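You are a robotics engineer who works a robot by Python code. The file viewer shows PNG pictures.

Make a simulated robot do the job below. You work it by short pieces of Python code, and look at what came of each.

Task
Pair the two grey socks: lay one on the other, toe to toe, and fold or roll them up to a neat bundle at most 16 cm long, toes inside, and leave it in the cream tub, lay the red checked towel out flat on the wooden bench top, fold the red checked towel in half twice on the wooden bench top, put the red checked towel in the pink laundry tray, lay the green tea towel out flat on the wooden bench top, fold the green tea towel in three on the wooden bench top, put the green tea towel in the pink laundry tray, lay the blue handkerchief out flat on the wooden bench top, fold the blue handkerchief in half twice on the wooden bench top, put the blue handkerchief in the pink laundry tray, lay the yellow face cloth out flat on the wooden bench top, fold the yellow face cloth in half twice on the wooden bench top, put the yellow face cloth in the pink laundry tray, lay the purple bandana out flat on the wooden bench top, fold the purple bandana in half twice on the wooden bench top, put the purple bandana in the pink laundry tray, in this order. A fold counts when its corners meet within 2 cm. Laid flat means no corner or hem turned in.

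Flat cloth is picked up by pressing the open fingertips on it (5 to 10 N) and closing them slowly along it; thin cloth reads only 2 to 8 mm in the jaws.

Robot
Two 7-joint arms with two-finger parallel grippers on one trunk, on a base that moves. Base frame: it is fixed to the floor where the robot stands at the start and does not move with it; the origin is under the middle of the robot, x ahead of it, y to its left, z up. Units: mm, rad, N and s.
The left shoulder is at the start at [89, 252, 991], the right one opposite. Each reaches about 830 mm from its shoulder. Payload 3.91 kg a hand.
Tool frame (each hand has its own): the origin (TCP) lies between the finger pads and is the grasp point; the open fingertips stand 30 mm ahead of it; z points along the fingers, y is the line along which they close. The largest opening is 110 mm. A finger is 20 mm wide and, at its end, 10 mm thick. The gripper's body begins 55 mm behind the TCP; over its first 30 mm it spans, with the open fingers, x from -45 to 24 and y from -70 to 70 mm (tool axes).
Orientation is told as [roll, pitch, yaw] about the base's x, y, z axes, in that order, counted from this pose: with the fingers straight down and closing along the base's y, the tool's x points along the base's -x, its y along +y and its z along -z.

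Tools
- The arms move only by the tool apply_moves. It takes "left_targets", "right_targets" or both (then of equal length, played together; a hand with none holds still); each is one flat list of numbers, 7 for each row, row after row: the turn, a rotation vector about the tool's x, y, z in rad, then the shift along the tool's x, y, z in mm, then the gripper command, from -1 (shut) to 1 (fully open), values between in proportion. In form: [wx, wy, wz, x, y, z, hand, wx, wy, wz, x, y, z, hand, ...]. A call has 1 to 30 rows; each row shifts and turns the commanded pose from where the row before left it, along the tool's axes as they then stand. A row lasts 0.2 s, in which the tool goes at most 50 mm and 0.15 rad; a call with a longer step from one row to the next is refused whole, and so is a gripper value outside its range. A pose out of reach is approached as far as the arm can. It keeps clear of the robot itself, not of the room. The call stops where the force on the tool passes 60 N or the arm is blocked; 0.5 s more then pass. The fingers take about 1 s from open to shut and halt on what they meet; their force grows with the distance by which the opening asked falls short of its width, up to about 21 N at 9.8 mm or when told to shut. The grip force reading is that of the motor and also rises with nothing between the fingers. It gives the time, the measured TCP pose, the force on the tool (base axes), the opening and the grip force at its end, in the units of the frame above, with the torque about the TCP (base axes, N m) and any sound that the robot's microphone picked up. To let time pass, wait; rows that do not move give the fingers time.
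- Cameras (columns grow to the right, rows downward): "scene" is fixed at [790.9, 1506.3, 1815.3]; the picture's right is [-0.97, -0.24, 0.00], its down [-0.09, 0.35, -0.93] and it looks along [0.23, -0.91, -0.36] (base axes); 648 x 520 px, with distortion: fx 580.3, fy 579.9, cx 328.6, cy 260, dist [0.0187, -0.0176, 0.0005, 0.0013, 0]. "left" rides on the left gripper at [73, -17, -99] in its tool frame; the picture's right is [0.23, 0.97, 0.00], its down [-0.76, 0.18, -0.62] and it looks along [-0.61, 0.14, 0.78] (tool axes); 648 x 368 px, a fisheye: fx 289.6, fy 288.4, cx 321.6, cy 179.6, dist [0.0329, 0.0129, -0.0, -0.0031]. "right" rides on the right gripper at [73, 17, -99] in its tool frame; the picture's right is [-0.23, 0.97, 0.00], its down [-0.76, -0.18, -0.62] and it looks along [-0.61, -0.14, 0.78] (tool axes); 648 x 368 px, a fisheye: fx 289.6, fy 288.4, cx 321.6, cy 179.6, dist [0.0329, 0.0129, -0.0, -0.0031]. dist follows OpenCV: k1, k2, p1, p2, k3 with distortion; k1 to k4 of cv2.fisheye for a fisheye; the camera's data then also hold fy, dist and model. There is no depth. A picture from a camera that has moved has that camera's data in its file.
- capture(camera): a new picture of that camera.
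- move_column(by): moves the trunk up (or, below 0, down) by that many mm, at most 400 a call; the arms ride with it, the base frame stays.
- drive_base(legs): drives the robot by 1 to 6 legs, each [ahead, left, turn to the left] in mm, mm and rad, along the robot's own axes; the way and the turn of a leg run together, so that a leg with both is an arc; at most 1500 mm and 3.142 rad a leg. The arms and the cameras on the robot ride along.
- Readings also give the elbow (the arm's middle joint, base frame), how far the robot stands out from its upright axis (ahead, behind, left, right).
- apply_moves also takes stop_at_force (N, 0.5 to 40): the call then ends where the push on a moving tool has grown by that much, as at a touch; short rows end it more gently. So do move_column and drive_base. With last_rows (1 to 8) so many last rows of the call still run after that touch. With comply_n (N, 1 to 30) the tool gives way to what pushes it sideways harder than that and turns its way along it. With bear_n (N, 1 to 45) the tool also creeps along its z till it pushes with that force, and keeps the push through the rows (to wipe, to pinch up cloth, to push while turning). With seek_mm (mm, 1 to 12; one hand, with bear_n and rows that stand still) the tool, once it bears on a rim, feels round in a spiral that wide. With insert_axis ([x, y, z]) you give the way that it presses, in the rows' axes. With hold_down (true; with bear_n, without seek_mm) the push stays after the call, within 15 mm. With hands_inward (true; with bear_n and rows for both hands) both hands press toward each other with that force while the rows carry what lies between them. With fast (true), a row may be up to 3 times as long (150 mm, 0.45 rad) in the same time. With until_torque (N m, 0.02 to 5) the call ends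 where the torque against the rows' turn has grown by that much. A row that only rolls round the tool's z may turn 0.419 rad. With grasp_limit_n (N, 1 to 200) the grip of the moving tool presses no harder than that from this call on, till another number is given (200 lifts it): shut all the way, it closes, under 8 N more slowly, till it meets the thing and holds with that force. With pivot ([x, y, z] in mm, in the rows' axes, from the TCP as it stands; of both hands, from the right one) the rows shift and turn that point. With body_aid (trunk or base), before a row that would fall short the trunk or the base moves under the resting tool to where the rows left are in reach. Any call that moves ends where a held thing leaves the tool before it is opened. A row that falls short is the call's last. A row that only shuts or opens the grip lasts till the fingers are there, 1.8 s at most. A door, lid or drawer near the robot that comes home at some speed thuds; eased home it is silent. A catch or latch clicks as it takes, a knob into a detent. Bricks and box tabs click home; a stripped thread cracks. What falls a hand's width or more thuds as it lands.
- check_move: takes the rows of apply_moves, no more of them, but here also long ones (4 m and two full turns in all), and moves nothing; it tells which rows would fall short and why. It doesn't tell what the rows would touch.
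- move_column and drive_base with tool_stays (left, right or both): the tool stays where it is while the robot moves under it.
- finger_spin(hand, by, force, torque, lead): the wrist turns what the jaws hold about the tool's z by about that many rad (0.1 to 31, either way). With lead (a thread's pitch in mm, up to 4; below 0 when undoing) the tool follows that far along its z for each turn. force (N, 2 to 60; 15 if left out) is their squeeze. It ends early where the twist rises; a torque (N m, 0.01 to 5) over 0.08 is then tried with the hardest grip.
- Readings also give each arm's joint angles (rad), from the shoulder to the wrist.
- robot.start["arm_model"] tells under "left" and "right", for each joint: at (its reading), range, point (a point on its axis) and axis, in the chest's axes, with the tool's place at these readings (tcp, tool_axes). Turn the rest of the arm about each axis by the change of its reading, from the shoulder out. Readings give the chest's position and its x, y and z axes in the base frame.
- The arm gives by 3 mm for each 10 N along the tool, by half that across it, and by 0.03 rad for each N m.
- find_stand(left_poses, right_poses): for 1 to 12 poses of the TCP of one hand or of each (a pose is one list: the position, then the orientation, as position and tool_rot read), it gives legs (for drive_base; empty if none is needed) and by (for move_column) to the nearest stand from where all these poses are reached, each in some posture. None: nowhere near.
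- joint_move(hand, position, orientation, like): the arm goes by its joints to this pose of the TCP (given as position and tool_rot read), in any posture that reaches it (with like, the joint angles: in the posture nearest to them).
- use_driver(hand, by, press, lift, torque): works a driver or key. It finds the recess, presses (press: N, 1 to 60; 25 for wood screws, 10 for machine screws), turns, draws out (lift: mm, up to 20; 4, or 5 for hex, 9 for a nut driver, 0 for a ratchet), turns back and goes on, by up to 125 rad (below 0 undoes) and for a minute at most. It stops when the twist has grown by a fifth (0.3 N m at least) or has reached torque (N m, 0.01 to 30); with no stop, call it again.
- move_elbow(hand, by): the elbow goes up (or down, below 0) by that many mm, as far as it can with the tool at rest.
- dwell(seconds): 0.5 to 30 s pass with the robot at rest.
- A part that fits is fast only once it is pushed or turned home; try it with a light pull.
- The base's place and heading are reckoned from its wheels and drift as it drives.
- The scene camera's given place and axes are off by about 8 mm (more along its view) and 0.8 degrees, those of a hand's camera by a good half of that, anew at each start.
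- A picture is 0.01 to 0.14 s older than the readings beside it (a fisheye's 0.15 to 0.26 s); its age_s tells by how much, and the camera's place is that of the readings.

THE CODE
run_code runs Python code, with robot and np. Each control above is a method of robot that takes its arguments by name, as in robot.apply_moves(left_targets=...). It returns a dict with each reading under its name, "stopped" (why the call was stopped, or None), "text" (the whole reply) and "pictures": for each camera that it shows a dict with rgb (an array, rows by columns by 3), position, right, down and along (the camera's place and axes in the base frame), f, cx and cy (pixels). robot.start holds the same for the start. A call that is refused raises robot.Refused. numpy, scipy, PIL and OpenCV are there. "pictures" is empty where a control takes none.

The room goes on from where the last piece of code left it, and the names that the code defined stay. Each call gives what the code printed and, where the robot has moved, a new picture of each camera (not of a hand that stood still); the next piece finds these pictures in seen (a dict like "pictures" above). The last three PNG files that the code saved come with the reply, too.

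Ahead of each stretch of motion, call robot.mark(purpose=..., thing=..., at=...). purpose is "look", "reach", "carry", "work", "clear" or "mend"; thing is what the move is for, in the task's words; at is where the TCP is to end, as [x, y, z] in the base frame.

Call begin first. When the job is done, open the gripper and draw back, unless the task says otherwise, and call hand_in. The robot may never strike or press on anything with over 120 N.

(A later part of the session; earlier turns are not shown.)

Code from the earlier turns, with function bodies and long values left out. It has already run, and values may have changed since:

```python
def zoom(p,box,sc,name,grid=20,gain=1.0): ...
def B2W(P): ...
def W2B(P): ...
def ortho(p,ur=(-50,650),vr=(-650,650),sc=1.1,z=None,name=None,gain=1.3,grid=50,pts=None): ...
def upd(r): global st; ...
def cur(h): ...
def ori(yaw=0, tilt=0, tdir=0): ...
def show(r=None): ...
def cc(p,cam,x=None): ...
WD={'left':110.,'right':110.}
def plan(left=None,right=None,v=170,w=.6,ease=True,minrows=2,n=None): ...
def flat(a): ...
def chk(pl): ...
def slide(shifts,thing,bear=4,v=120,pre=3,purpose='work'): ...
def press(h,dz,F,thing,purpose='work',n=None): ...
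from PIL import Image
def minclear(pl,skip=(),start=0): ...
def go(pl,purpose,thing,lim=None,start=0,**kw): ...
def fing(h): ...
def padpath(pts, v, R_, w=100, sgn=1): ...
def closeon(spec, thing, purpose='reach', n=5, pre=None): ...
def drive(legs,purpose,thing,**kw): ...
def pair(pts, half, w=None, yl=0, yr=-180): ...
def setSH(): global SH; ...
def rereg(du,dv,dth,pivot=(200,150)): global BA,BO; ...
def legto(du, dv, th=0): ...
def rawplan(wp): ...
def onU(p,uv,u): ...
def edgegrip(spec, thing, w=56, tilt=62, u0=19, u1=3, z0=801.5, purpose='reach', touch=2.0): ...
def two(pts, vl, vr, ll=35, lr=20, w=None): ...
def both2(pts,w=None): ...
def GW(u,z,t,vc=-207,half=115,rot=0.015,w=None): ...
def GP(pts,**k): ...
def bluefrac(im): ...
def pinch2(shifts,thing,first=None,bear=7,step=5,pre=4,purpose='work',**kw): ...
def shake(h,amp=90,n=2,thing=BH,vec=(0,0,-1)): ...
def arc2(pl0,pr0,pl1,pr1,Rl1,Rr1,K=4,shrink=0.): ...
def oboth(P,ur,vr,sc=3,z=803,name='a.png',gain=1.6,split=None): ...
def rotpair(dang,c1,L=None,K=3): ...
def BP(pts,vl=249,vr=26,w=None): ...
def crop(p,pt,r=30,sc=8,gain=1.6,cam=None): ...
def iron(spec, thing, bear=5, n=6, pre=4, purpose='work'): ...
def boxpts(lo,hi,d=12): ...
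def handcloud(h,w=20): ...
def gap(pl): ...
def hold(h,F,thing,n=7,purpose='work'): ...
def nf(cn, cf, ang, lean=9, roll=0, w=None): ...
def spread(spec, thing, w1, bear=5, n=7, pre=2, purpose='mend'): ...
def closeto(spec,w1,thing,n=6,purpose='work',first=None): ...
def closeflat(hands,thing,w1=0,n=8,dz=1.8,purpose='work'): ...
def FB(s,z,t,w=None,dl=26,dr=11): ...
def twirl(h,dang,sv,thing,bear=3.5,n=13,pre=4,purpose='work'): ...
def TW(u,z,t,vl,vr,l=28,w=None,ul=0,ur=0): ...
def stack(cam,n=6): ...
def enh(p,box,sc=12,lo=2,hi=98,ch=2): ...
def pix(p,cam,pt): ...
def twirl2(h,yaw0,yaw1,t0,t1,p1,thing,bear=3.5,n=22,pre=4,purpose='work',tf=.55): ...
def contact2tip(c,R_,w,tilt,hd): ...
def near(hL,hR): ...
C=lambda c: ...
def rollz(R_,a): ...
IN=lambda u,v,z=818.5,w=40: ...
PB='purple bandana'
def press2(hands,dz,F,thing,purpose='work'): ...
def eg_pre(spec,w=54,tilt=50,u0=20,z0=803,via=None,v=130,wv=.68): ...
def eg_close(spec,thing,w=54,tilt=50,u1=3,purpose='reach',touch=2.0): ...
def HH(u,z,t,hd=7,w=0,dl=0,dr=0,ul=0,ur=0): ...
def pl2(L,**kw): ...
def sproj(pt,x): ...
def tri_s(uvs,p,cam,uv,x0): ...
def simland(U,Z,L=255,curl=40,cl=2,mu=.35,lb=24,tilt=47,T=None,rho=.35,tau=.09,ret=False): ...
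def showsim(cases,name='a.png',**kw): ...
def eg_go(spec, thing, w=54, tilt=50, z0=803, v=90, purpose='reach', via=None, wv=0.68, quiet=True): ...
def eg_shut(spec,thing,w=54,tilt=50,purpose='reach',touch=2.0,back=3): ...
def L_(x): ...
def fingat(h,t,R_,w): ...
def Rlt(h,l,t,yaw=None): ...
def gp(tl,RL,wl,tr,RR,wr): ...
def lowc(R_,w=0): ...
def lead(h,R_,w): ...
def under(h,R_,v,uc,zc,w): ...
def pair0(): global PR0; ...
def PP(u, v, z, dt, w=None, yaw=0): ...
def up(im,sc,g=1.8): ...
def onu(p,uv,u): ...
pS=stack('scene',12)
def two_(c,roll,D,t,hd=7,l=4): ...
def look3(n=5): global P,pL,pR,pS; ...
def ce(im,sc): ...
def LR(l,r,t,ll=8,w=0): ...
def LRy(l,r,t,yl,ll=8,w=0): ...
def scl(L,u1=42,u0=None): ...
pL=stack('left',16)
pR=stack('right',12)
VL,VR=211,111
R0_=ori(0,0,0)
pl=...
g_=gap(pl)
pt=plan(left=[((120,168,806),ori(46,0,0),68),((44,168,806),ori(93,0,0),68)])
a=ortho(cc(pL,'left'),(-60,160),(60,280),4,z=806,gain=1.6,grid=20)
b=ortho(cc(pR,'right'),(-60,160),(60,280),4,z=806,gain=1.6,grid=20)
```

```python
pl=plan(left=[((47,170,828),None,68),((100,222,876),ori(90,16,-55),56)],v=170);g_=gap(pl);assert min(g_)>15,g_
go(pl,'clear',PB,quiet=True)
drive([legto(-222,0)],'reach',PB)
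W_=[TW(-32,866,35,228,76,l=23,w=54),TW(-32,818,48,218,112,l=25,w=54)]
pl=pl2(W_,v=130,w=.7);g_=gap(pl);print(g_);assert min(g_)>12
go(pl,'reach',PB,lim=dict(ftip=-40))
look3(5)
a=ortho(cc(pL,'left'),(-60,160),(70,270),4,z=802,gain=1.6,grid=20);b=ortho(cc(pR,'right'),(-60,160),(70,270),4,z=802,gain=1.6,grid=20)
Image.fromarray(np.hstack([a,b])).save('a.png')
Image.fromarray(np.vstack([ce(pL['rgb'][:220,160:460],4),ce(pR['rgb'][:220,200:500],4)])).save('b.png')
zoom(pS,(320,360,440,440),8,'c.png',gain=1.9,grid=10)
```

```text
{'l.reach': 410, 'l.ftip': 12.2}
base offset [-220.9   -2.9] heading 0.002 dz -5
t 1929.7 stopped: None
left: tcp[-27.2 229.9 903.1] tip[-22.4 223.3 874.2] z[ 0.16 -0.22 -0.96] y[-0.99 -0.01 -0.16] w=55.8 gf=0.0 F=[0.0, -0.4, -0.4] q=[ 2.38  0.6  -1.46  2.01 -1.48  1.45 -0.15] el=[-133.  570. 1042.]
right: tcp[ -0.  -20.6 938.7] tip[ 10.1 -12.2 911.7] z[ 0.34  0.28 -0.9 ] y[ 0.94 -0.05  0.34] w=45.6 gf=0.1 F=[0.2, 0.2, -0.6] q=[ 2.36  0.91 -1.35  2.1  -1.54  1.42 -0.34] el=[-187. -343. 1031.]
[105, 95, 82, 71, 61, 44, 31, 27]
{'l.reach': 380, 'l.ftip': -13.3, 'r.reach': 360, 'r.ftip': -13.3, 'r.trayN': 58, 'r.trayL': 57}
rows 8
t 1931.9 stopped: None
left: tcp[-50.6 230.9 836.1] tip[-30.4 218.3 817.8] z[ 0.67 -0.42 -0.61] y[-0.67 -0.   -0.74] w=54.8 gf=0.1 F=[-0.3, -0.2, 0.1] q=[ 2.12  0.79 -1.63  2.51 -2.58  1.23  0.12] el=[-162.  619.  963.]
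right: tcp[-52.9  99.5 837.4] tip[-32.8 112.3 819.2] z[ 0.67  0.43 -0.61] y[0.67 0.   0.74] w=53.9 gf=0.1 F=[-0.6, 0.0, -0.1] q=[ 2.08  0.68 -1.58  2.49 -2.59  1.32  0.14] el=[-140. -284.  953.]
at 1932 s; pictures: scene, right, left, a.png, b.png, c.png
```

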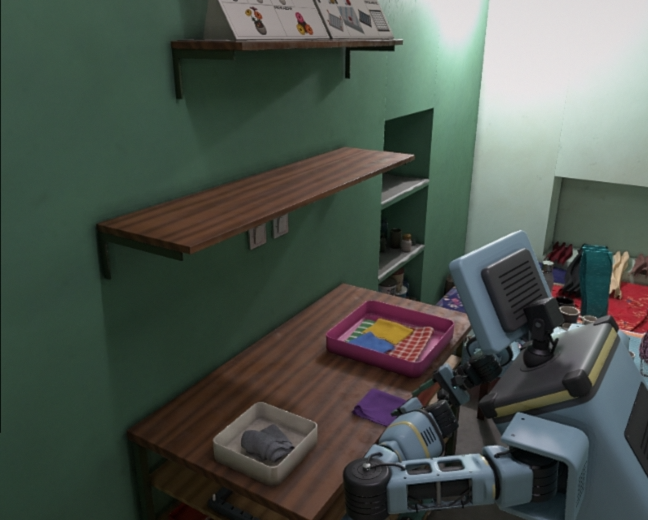

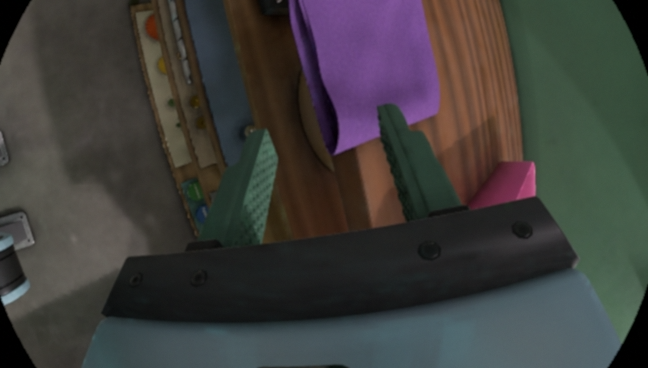

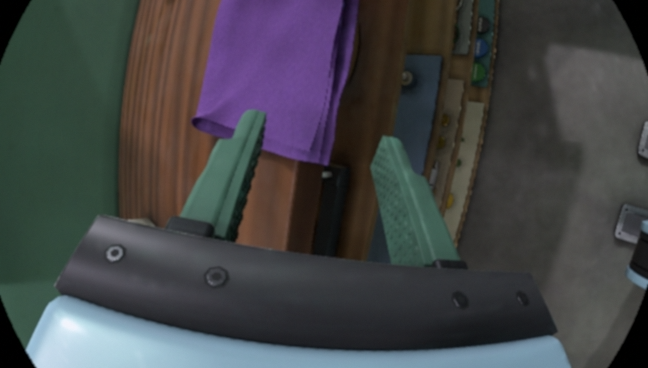

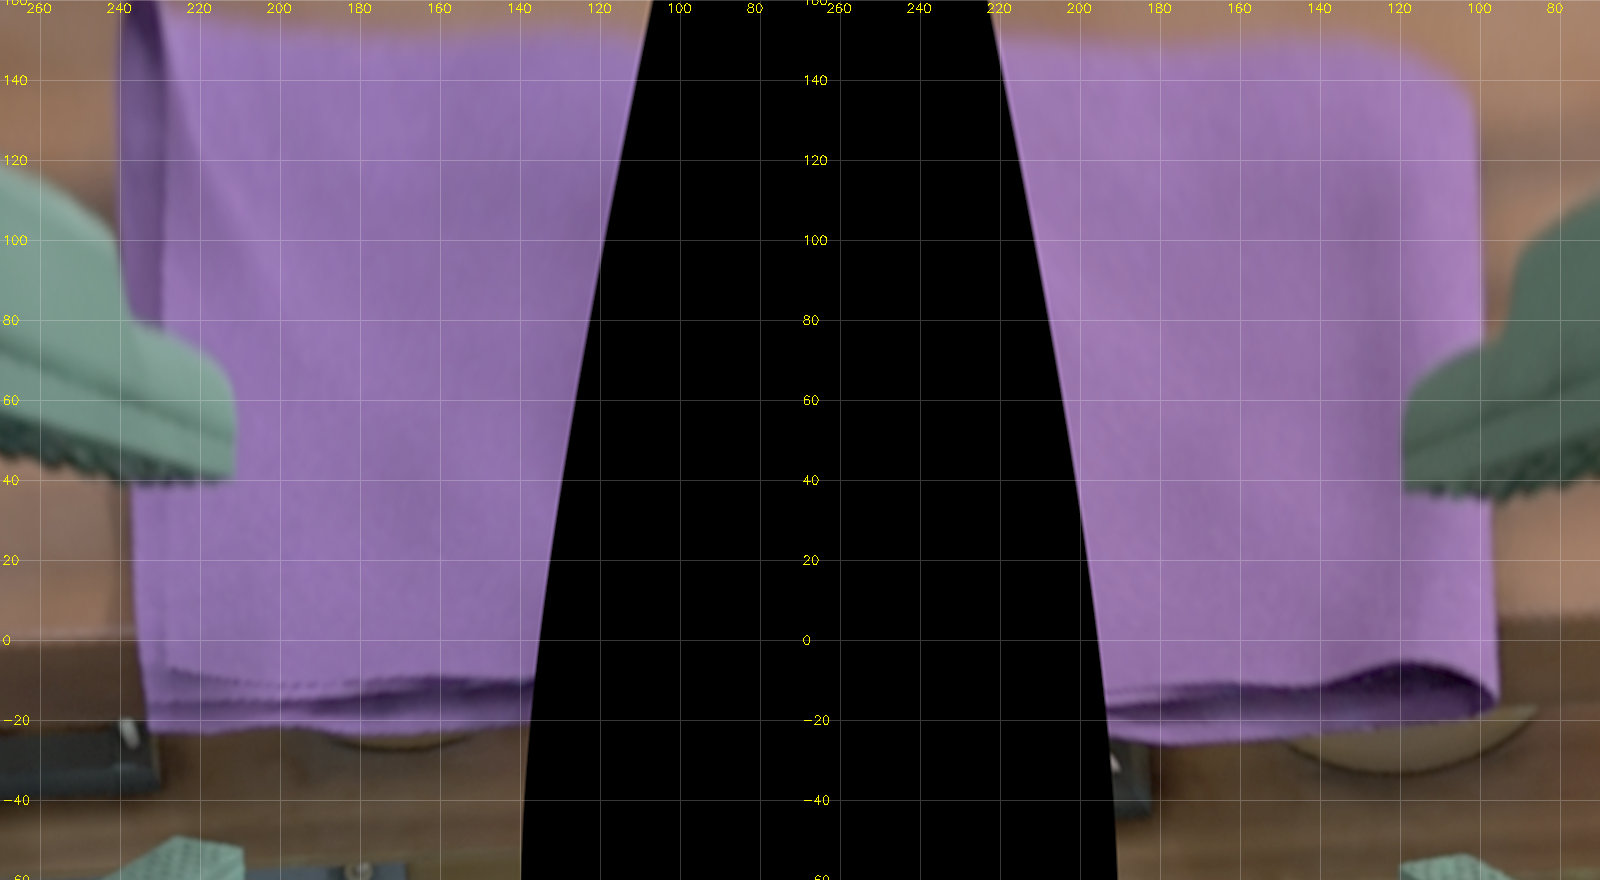

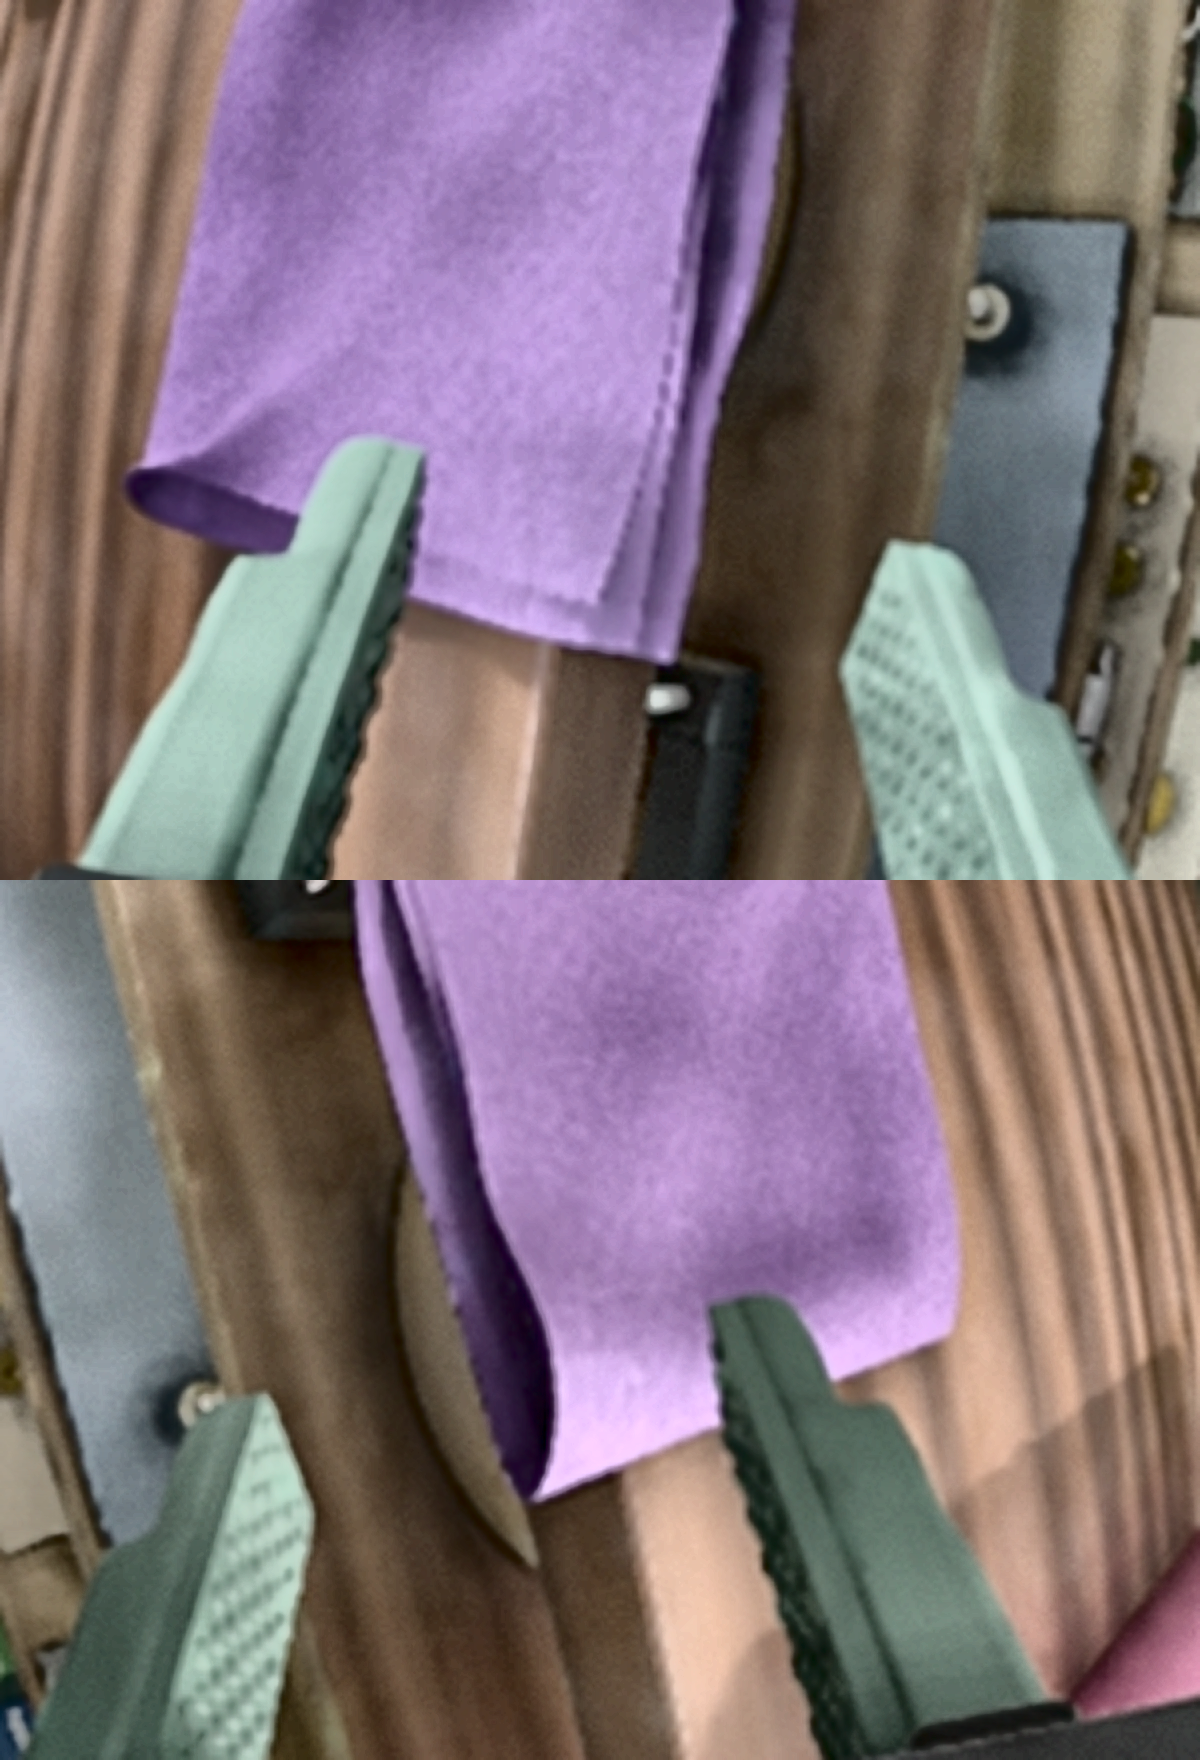

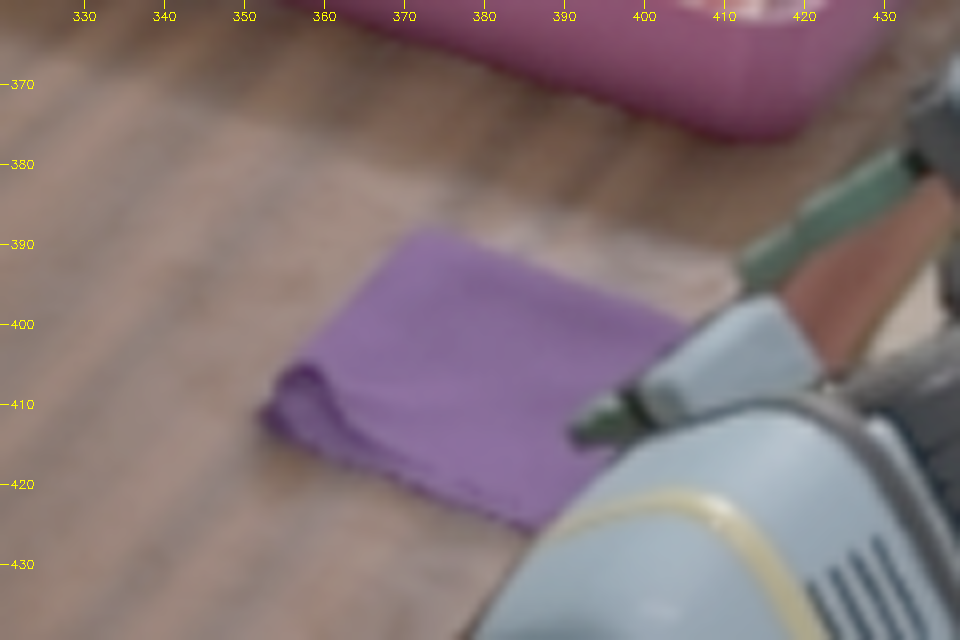

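```python
RL=Rlt('left',25,52);RR=Rlt('right',25,52)
def upper(h,R_,v,uc,zc,w):
    y=R_[:,1]*np.sign(R_[2,1]);x=R_[:,0]*np.sign(R_[0,0]);o=y*w/2+10*x
    return (np.array([uc-o[0],v,zc-o[2]]),R_,w)
pl=plan(left=[upper('left',RL,212,10,824,62),upper('left',RL,211,18,812,62)],right=[under('right',RR,110,-40,780,54),under('right',RR,108,-30,774,58)],v=80,w=.6)
g_=gap(pl);print(g_,pl['path']['left'][0][-1]);assert min(g_)>10
go(pl,'reach',PB,lim=dict(ftip=-70),quiet=True)
press('left',11,2,PB,purpose='reach',n=3)
slide({'left':(-12,0,0)},PB,bear=2.5,v=35,pre=1,purpose='reach')
look3(4)
a=ortho(cc(pL,'left'),(-60,160),(70,270),4,z=802,gain=1.6,grid=20);b=ortho(cc(pR,'right'),(-60,160),(70,270),4,z=802,gain=1.6,grid=20)
Image.fromarray(np.hstack([a,b])).save('a.png')
Image.fromarray(np.vstack([ce(pL['rgb'][:240,160:460],4),ce(pR['rgb'][:220,200:500],4)])).save('b.png')
```

```text
[26, 26, 27, 28] [ -4.41578308 211.         790.17356446]
{'l.reach': 276, 'l.ftip': -45.7, 'r.reach': 273, 'r.ftip': -34.9}
t 1934.5 stopped: stopped in row 3 (left hand): the force on the tool changed by as much as was asked; the commanded pose now lies on the row's line, as far along as the tool got
left: tcp[-27.4 222.9 797.8] tip[ -5.9 210.3 781.2] z[ 0.72 -0.42 -0.55] y[-0.61 -0.   -0.79] w=62.7 gf=0.3 F=[-0.7, 0.2, 0.5] q=[ 2.    0.76 -1.69  2.42 -2.82  1.18  0.12] el=[-160.  611.  930.]
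right: tcp[-37.6  94.4 815.3] tip[-16.2 107.1 798.6] z[ 0.72  0.42 -0.56] y[ 0.62 -0.    0.79] w=57.8 gf=0.2 F=[-0.2, 0.6, -0.5] q=[ 2.03  0.7  -1.66  2.45 -2.77  1.28  0.14] el=[-146. -292.  934.]
t 1935.7 stopped: None
left: tcp[-36.7 220.9 797.7] tip[-15.1 208.1 781.2] z[ 0.72 -0.42 -0.55] y[-0.61 -0.   -0.79] w=62.9 gf=1.7 F=[1.3, 0.5, 1.9] q=[ 1.99  0.75 -1.69  2.44 -2.84  1.21  0.13] el=[-161.  611.  924.]
right: tcp[-37.8  94.5 815.3] tip[-16.3 107.2 798.6] z[ 0.72  0.42 -0.56] y[ 0.62 -0.    0.79] w=57.8 gf=0.1 F=[-0.1, 0.6, 0.1] q=[ 2.03  0.7  -1.66  2.45 -2.77  1.28  0.14] el=[-146. -292.  934.]
at 1936 s; pictures: scene, right, left, a.png, b.png
```

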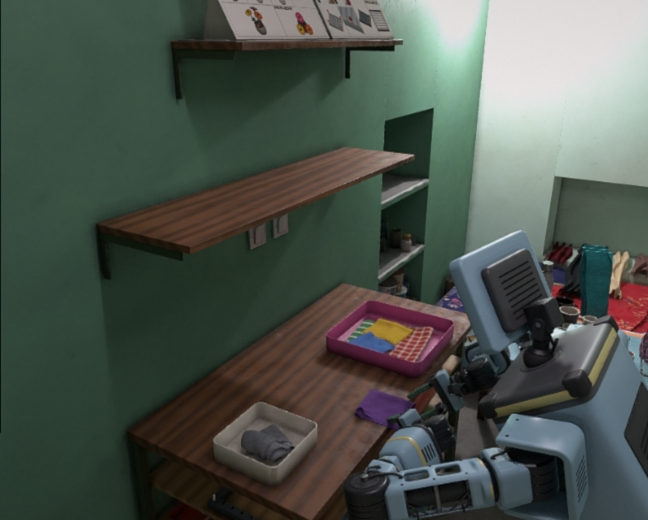

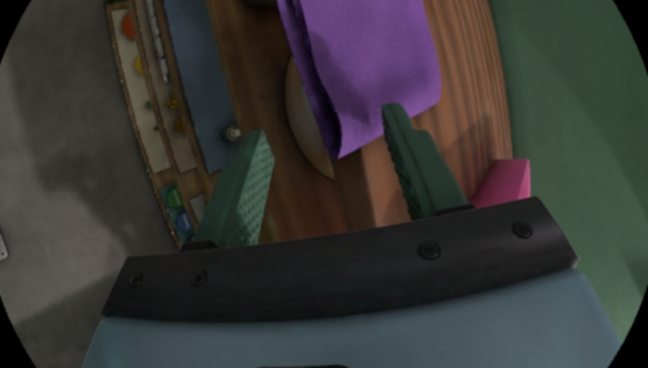

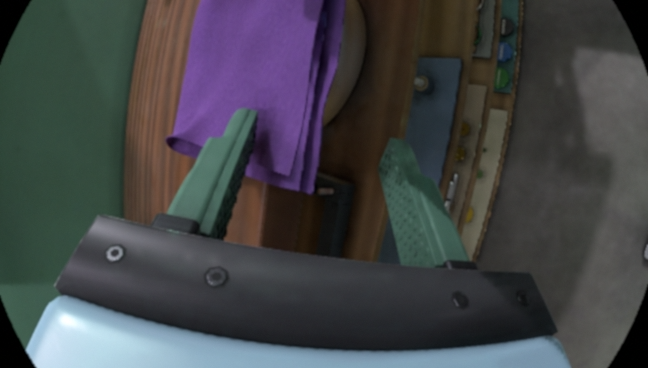

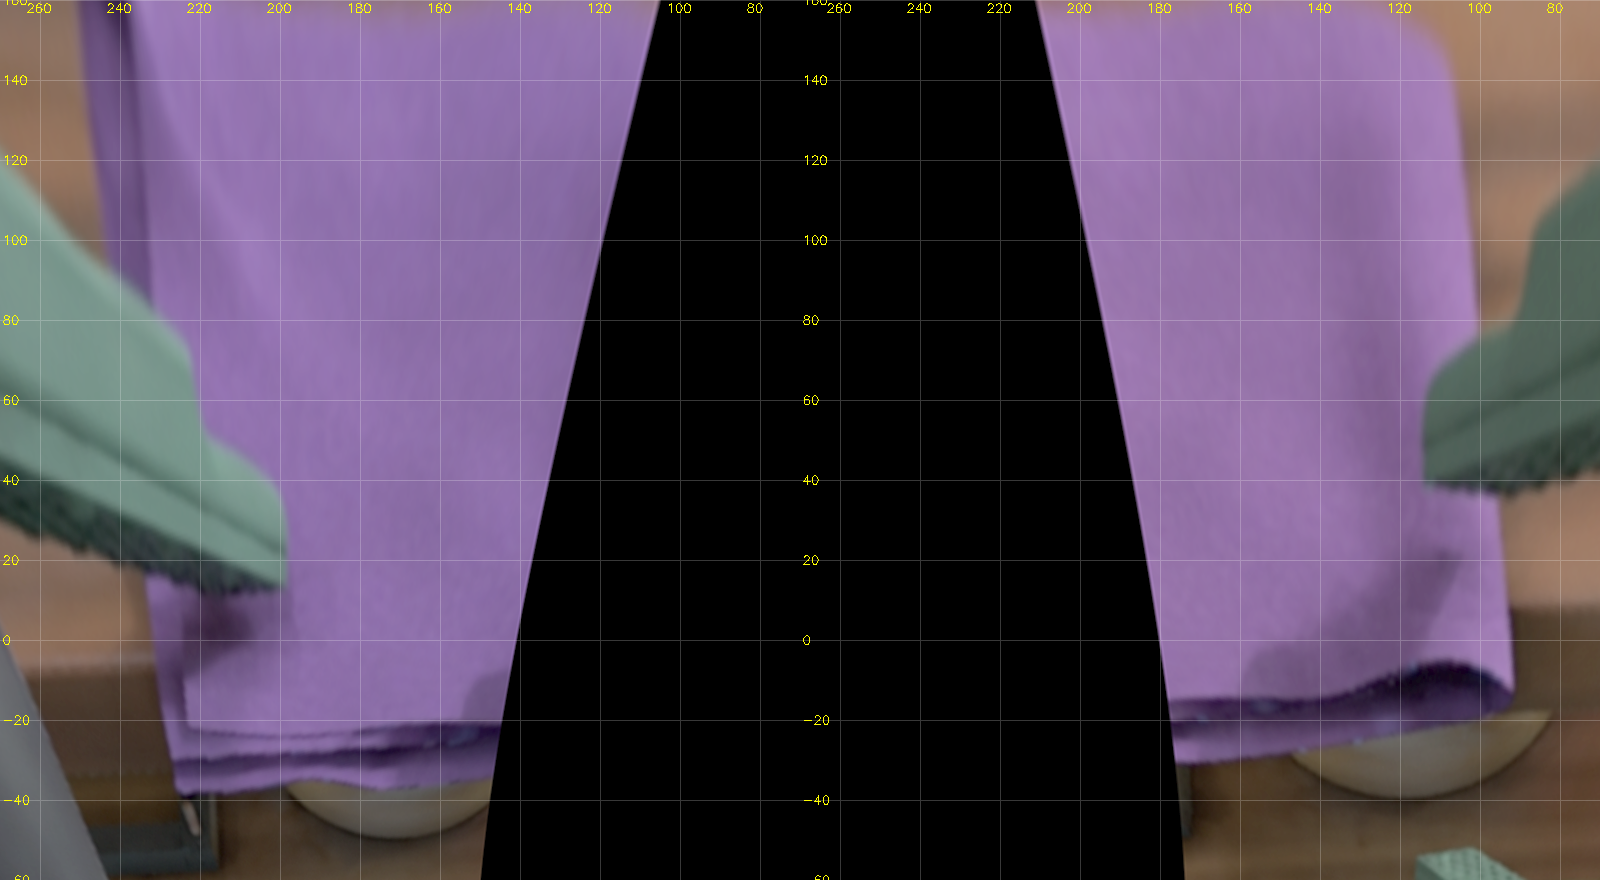

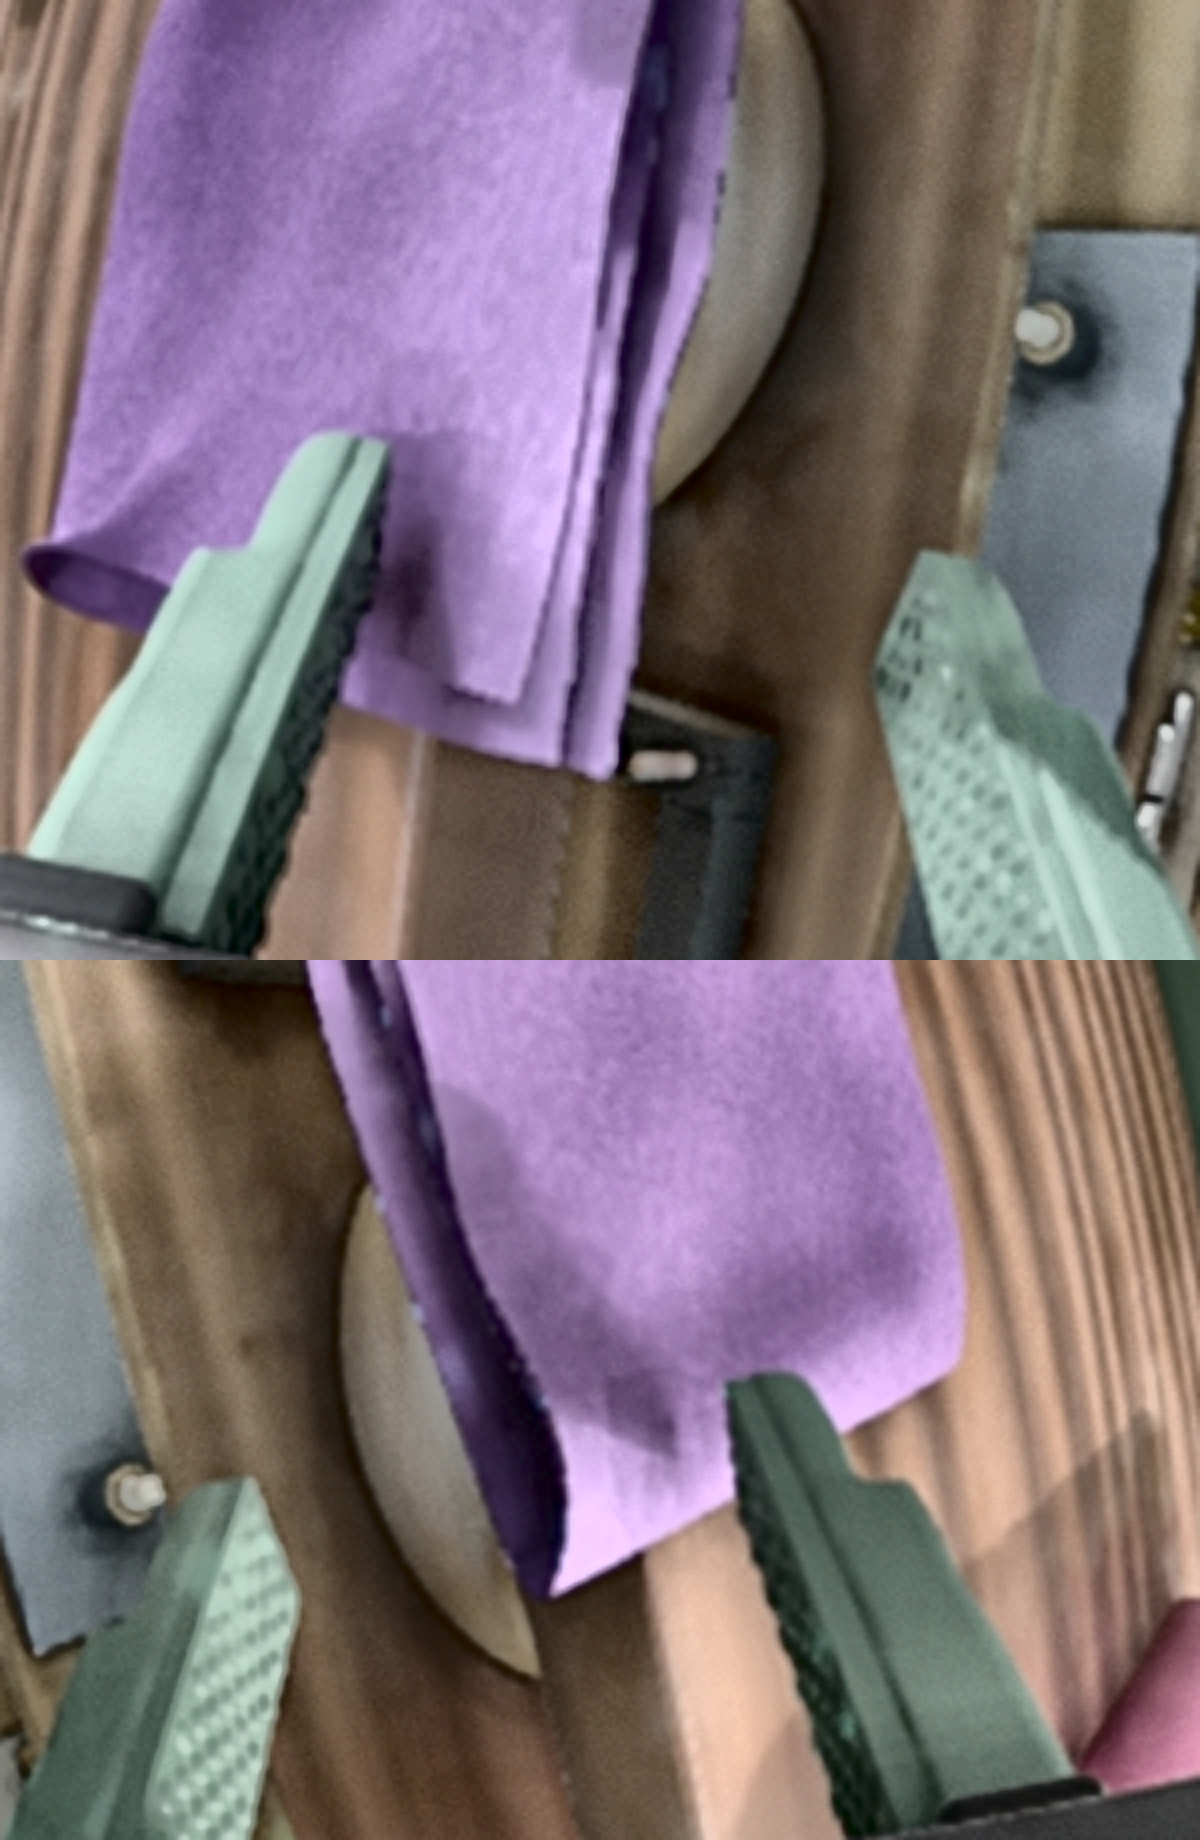

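```python
pl=plan(left=[under('left',RL,208,-29,768,62),under('left',RL,207,-12,772,62),under('left',RL,206,-0.5,780,58),under('left',RL,206,0,794,44),under('left',RL,206,0,803,32)],
        right=[under('right',RR,108,-22,775,58),under('right',RR,109,-8,777,58),under('right',RR,109.5,4,781,58),under('right',RR,109.5,4.5,794,46),under('right',RR,109.5,4.5,803,34)],v=60,w=.6)
g_=gap(pl);print(g_);assert min(g_)>10
go(pl,'reach',PB,lim=dict(ftip=-60))
look3(3)
Image.fromarray(np.vstack([ce(pL['rgb'][:240,160:460],4),ce(pR['rgb'][:220,200:500],4)])).save('b.png')
```

```text
[23, 21, 21, 19, 18, 18, 18]
{'l.reach': 289, 'l.bench': 59, 'l.ftip': -50.8, 'r.reach': 301, 'r.bench': 57, 'r.ftip': -35.3}
rows 7
t 1937.4 stopped: None
left: tcp[-14.1 219.4 833.1] tip[  7.3 206.8 816.2] z[ 0.71 -0.42 -0.56] y[-0.62  0.   -0.78] w=32.3 gf=0.1 F=[-0.3, 0.1, 0.0] q=[ 2.09  0.75 -1.63  2.4  -2.66  1.18  0.08] el=[-153.  607.  952.]
right: tcp[-10.2  96.7 835.4] tip[ 11.2 109.4 818.7] z[ 0.71  0.42 -0.56] y[ 0.62 -0.    0.79] w=33.9 gf=0.1 F=[-0.7, 0.5, 0.1] q=[ 2.07  0.7  -1.61  2.37 -2.67  1.21  0.08] el=[-141. -293.  954.]
at 1937 s; pictures: scene, right, left, b.png
```

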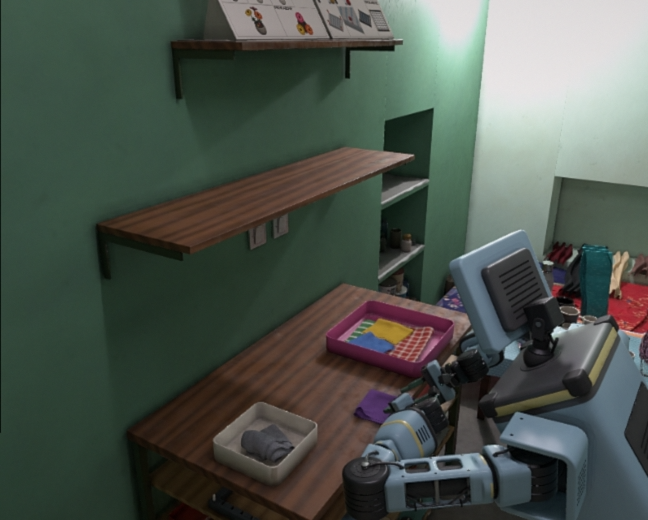

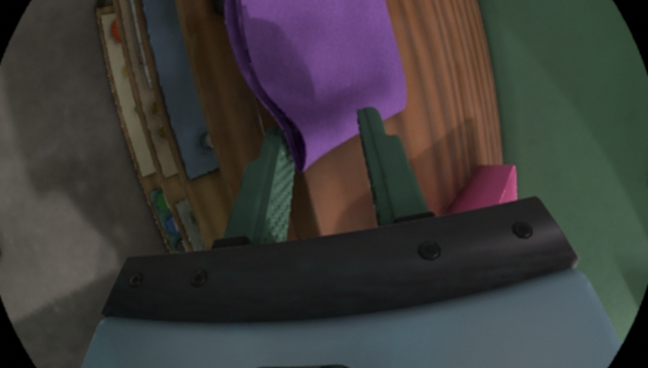

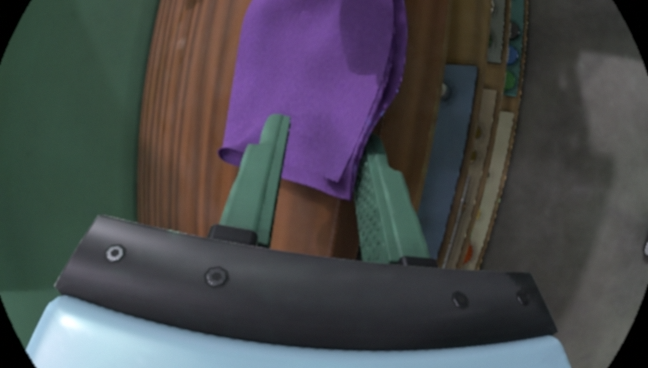

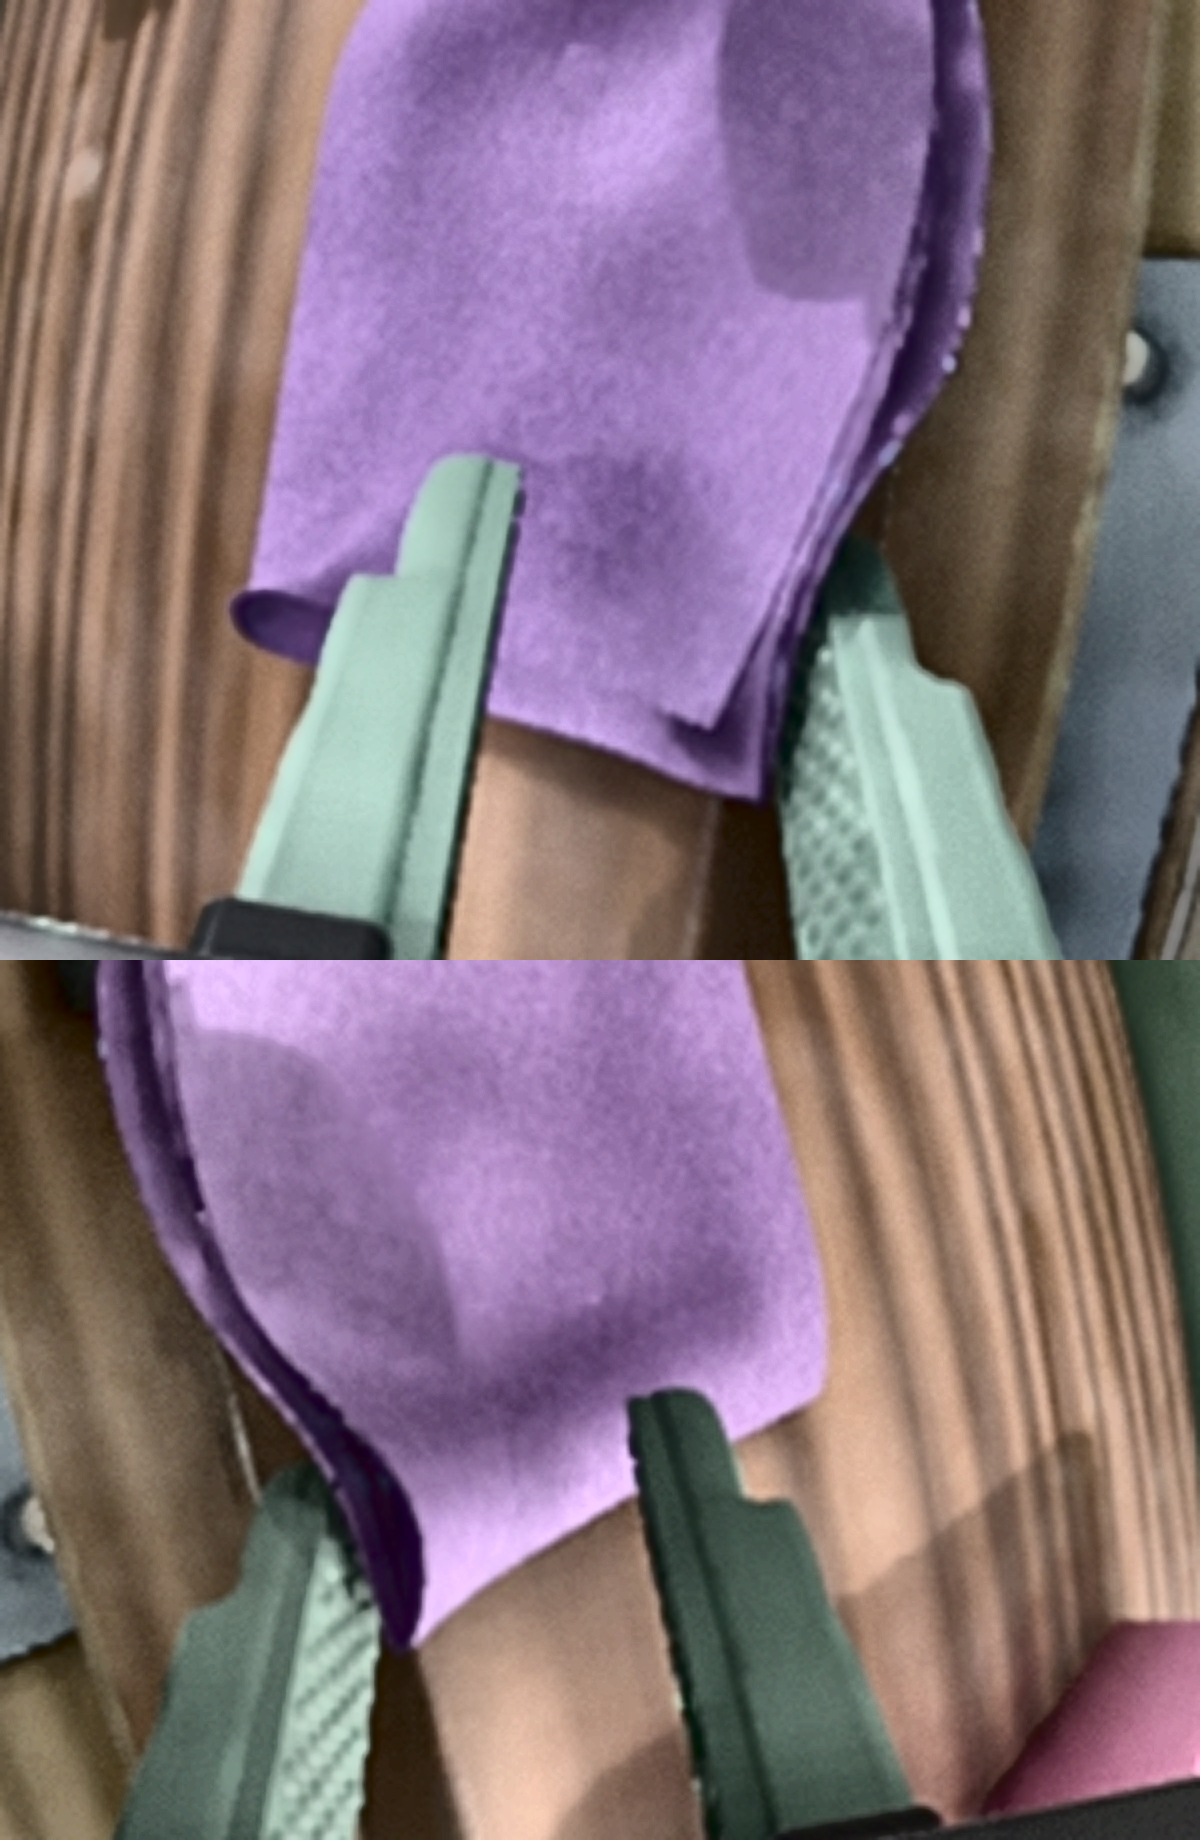

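```python
sh={h:-cur(h)[1][:,1]*np.sign(cur(h)[1][2,1])*(WD[h]-4)/2+np.array([1.5,0,1.5]) for h in('left','right')}
closeon(sh,PB,n=4)
look3(3)
Image.fromarray(np.vstack([ce(pL['rgb'][:220,160:460],4),ce(pR['rgb'][:220,200:500],4)])).save('b.png')
pair0()
pl=pl2([PP(2,157,830,-2),PP(32,152,892,-9),PP(72,135,965,-17),PP(88,100,1000,-21),PP(92,66,1008,-22)],v=150,w=.5)
print(gap(pl),minclear(pl),chk(pl))
```

```text
t 1943.9 stopped: None
left: tcp[-22.7 218.5 823.7] tip[ -1.3 205.9 806.9] z[ 0.71 -0.42 -0.56] y[-0.62  0.   -0.79] w=6.4 gf=2.3 F=[0.3, -0.5, 2.5] q=[ 2.05  0.74 -1.64  2.41 -2.72  1.2   0.09] el=[-154.  607.  947.]
right: tcp[-16.6  96.1 826.6] tip[  5.  108.8 810.1] z[ 0.72  0.42 -0.55] y[ 0.61 -0.    0.79] w=7.0 gf=8.7 F=[1.2, 0.4, 4.8] q=[ 2.04  0.7  -1.62  2.39 -2.72  1.23  0.1 ] el=[-143. -289.  944.]
[19, 19, 19, 19, 19, 19, 19, 19, 19, 19, 19] {('left', 'reach'): 484, ('left', 'ftip'): 3.4, ('right', 'reach'): 448, ('right', 'ftip'): 6.4} every row is in reach
at 1944 s; pictures: scene, right, left, b.png
```

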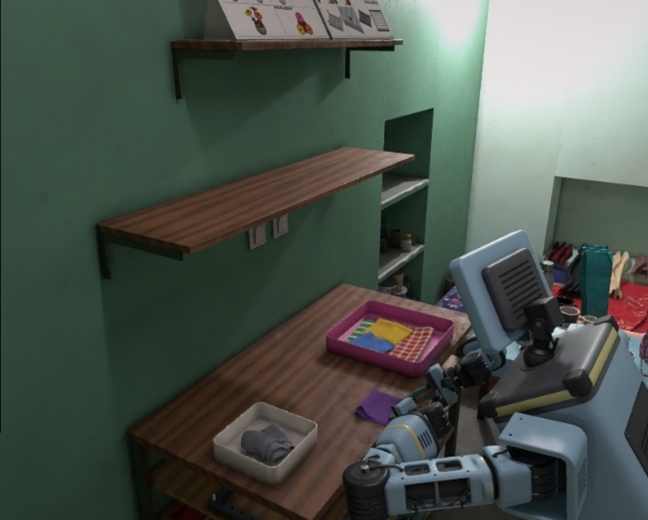

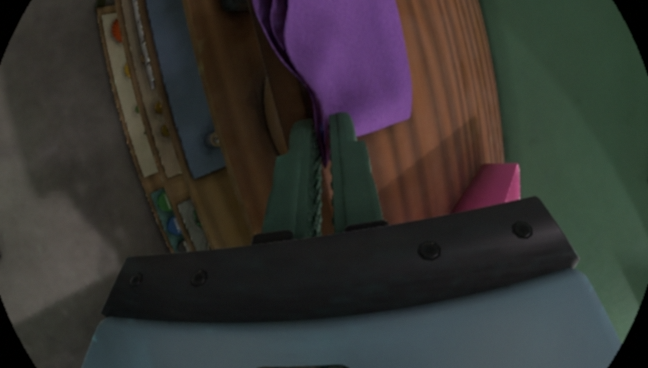

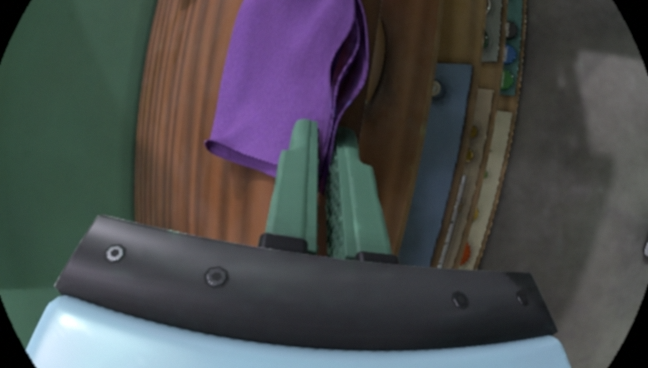

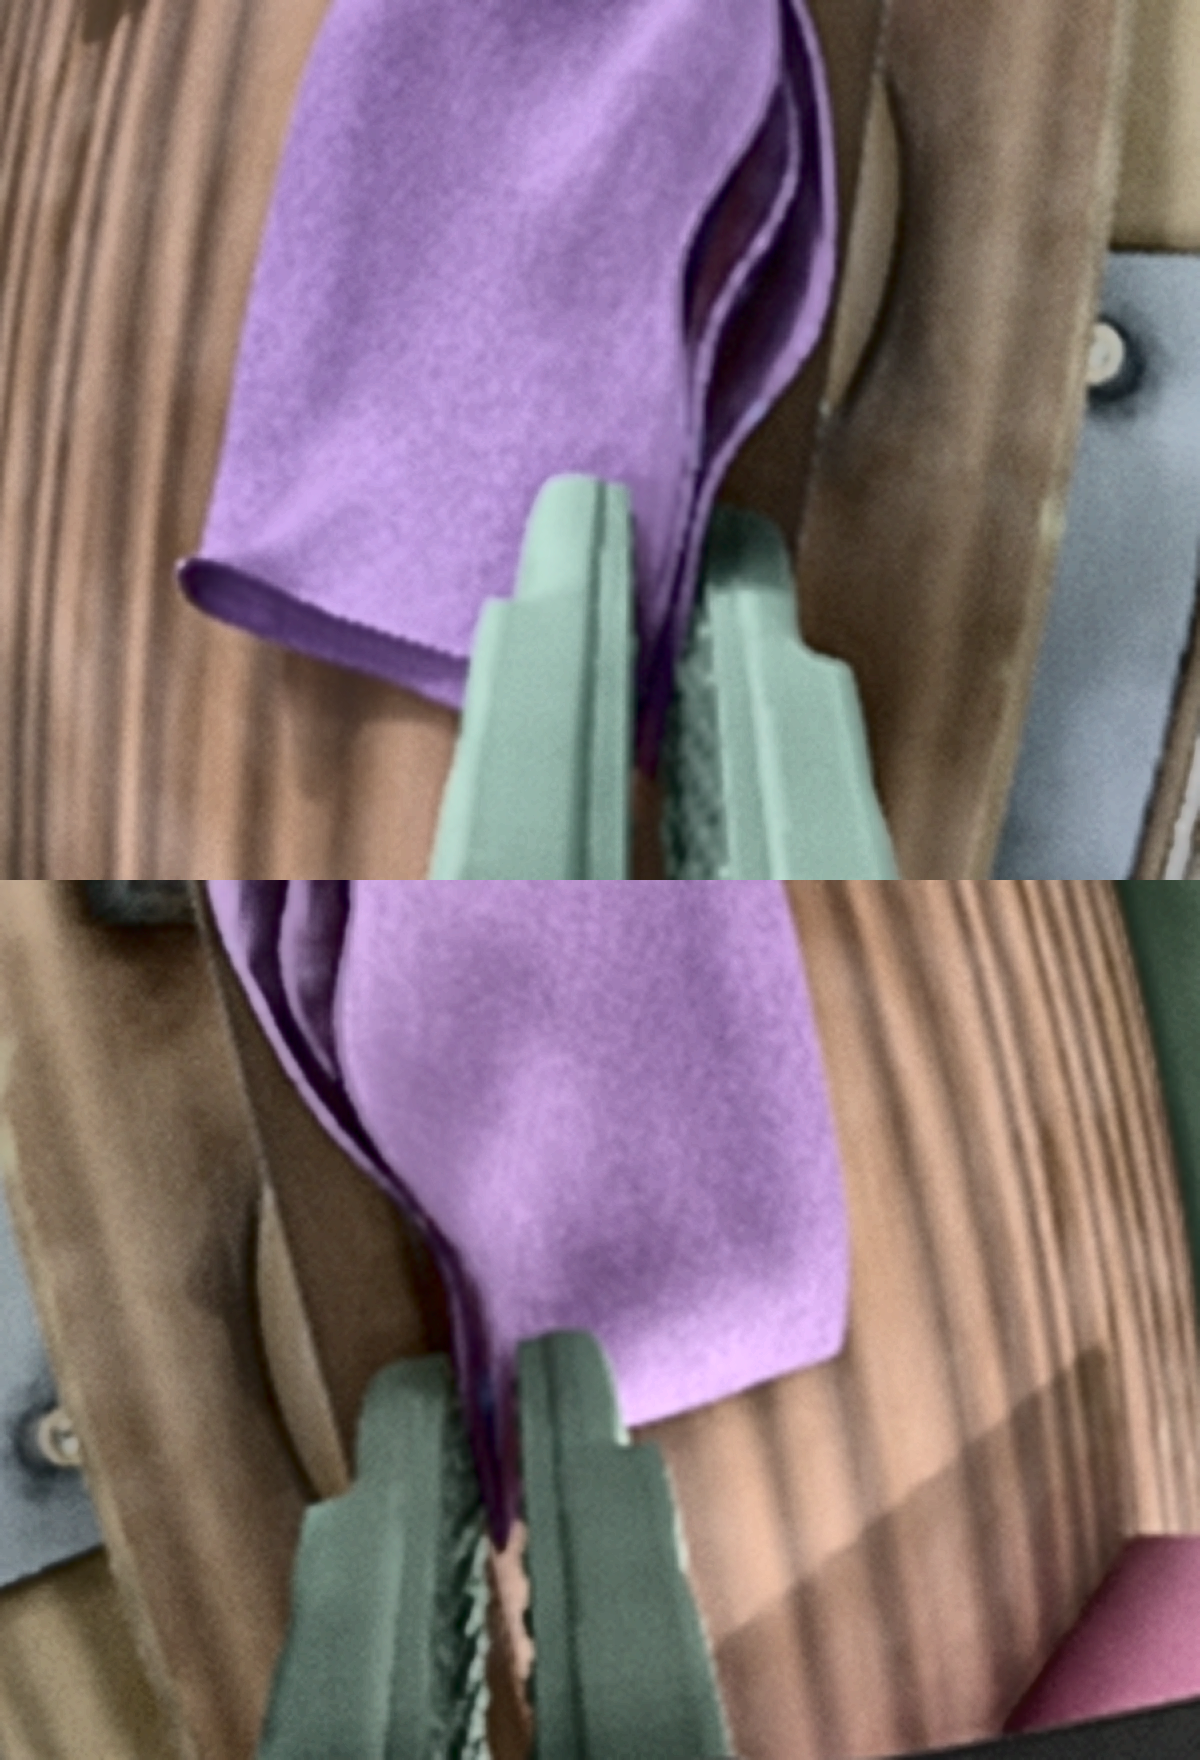

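```python
a={}
for h,d in(('left',(-1,0,5)),('right',(-1.5,0,5))):
    dd=cur(h)[1].T@np.array(d,float)/2;a[h+'_targets']=flat([[0,0,0,*dd,-1]]*2+[[0]*6+[-1]]*2)
robot.mark(purpose='reach',thing=PB,at=flat(B2W(cur('left')[0]+[-1,0,5])));upd(robot.apply_moves(**a));show()
look3(3)
Image.fromarray(np.vstack([ce(pL['rgb'][:220,160:460],4),ce(pR['rgb'][:220,200:500],4)])).save('b.png')
```

```text
t 1944.8 stopped: None
left: tcp[-22.5 219.4 828.4] tip[ -0.9 206.8 811.7] z[ 0.72 -0.42 -0.56] y[-0.61  0.   -0.79] w=3.9 gf=21.3 F=[1.0, 0.7, 2.9] q=[ 2.06  0.74 -1.63  2.42 -2.7   1.2   0.09] el=[-159.  608.  945.]
right: tcp[-19.1  97.7 829.9] tip[  2.4 110.3 813.2] z[ 0.72  0.42 -0.56] y[ 0.61 -0.    0.79] w=6.2 gf=7.0 F=[0.3, -0.4, 1.4] q=[ 2.05  0.7  -1.61  2.4  -2.7   1.24  0.1 ] el=[-144. -289.  944.]
at 1945 s; pictures: scene, left, b.png
```

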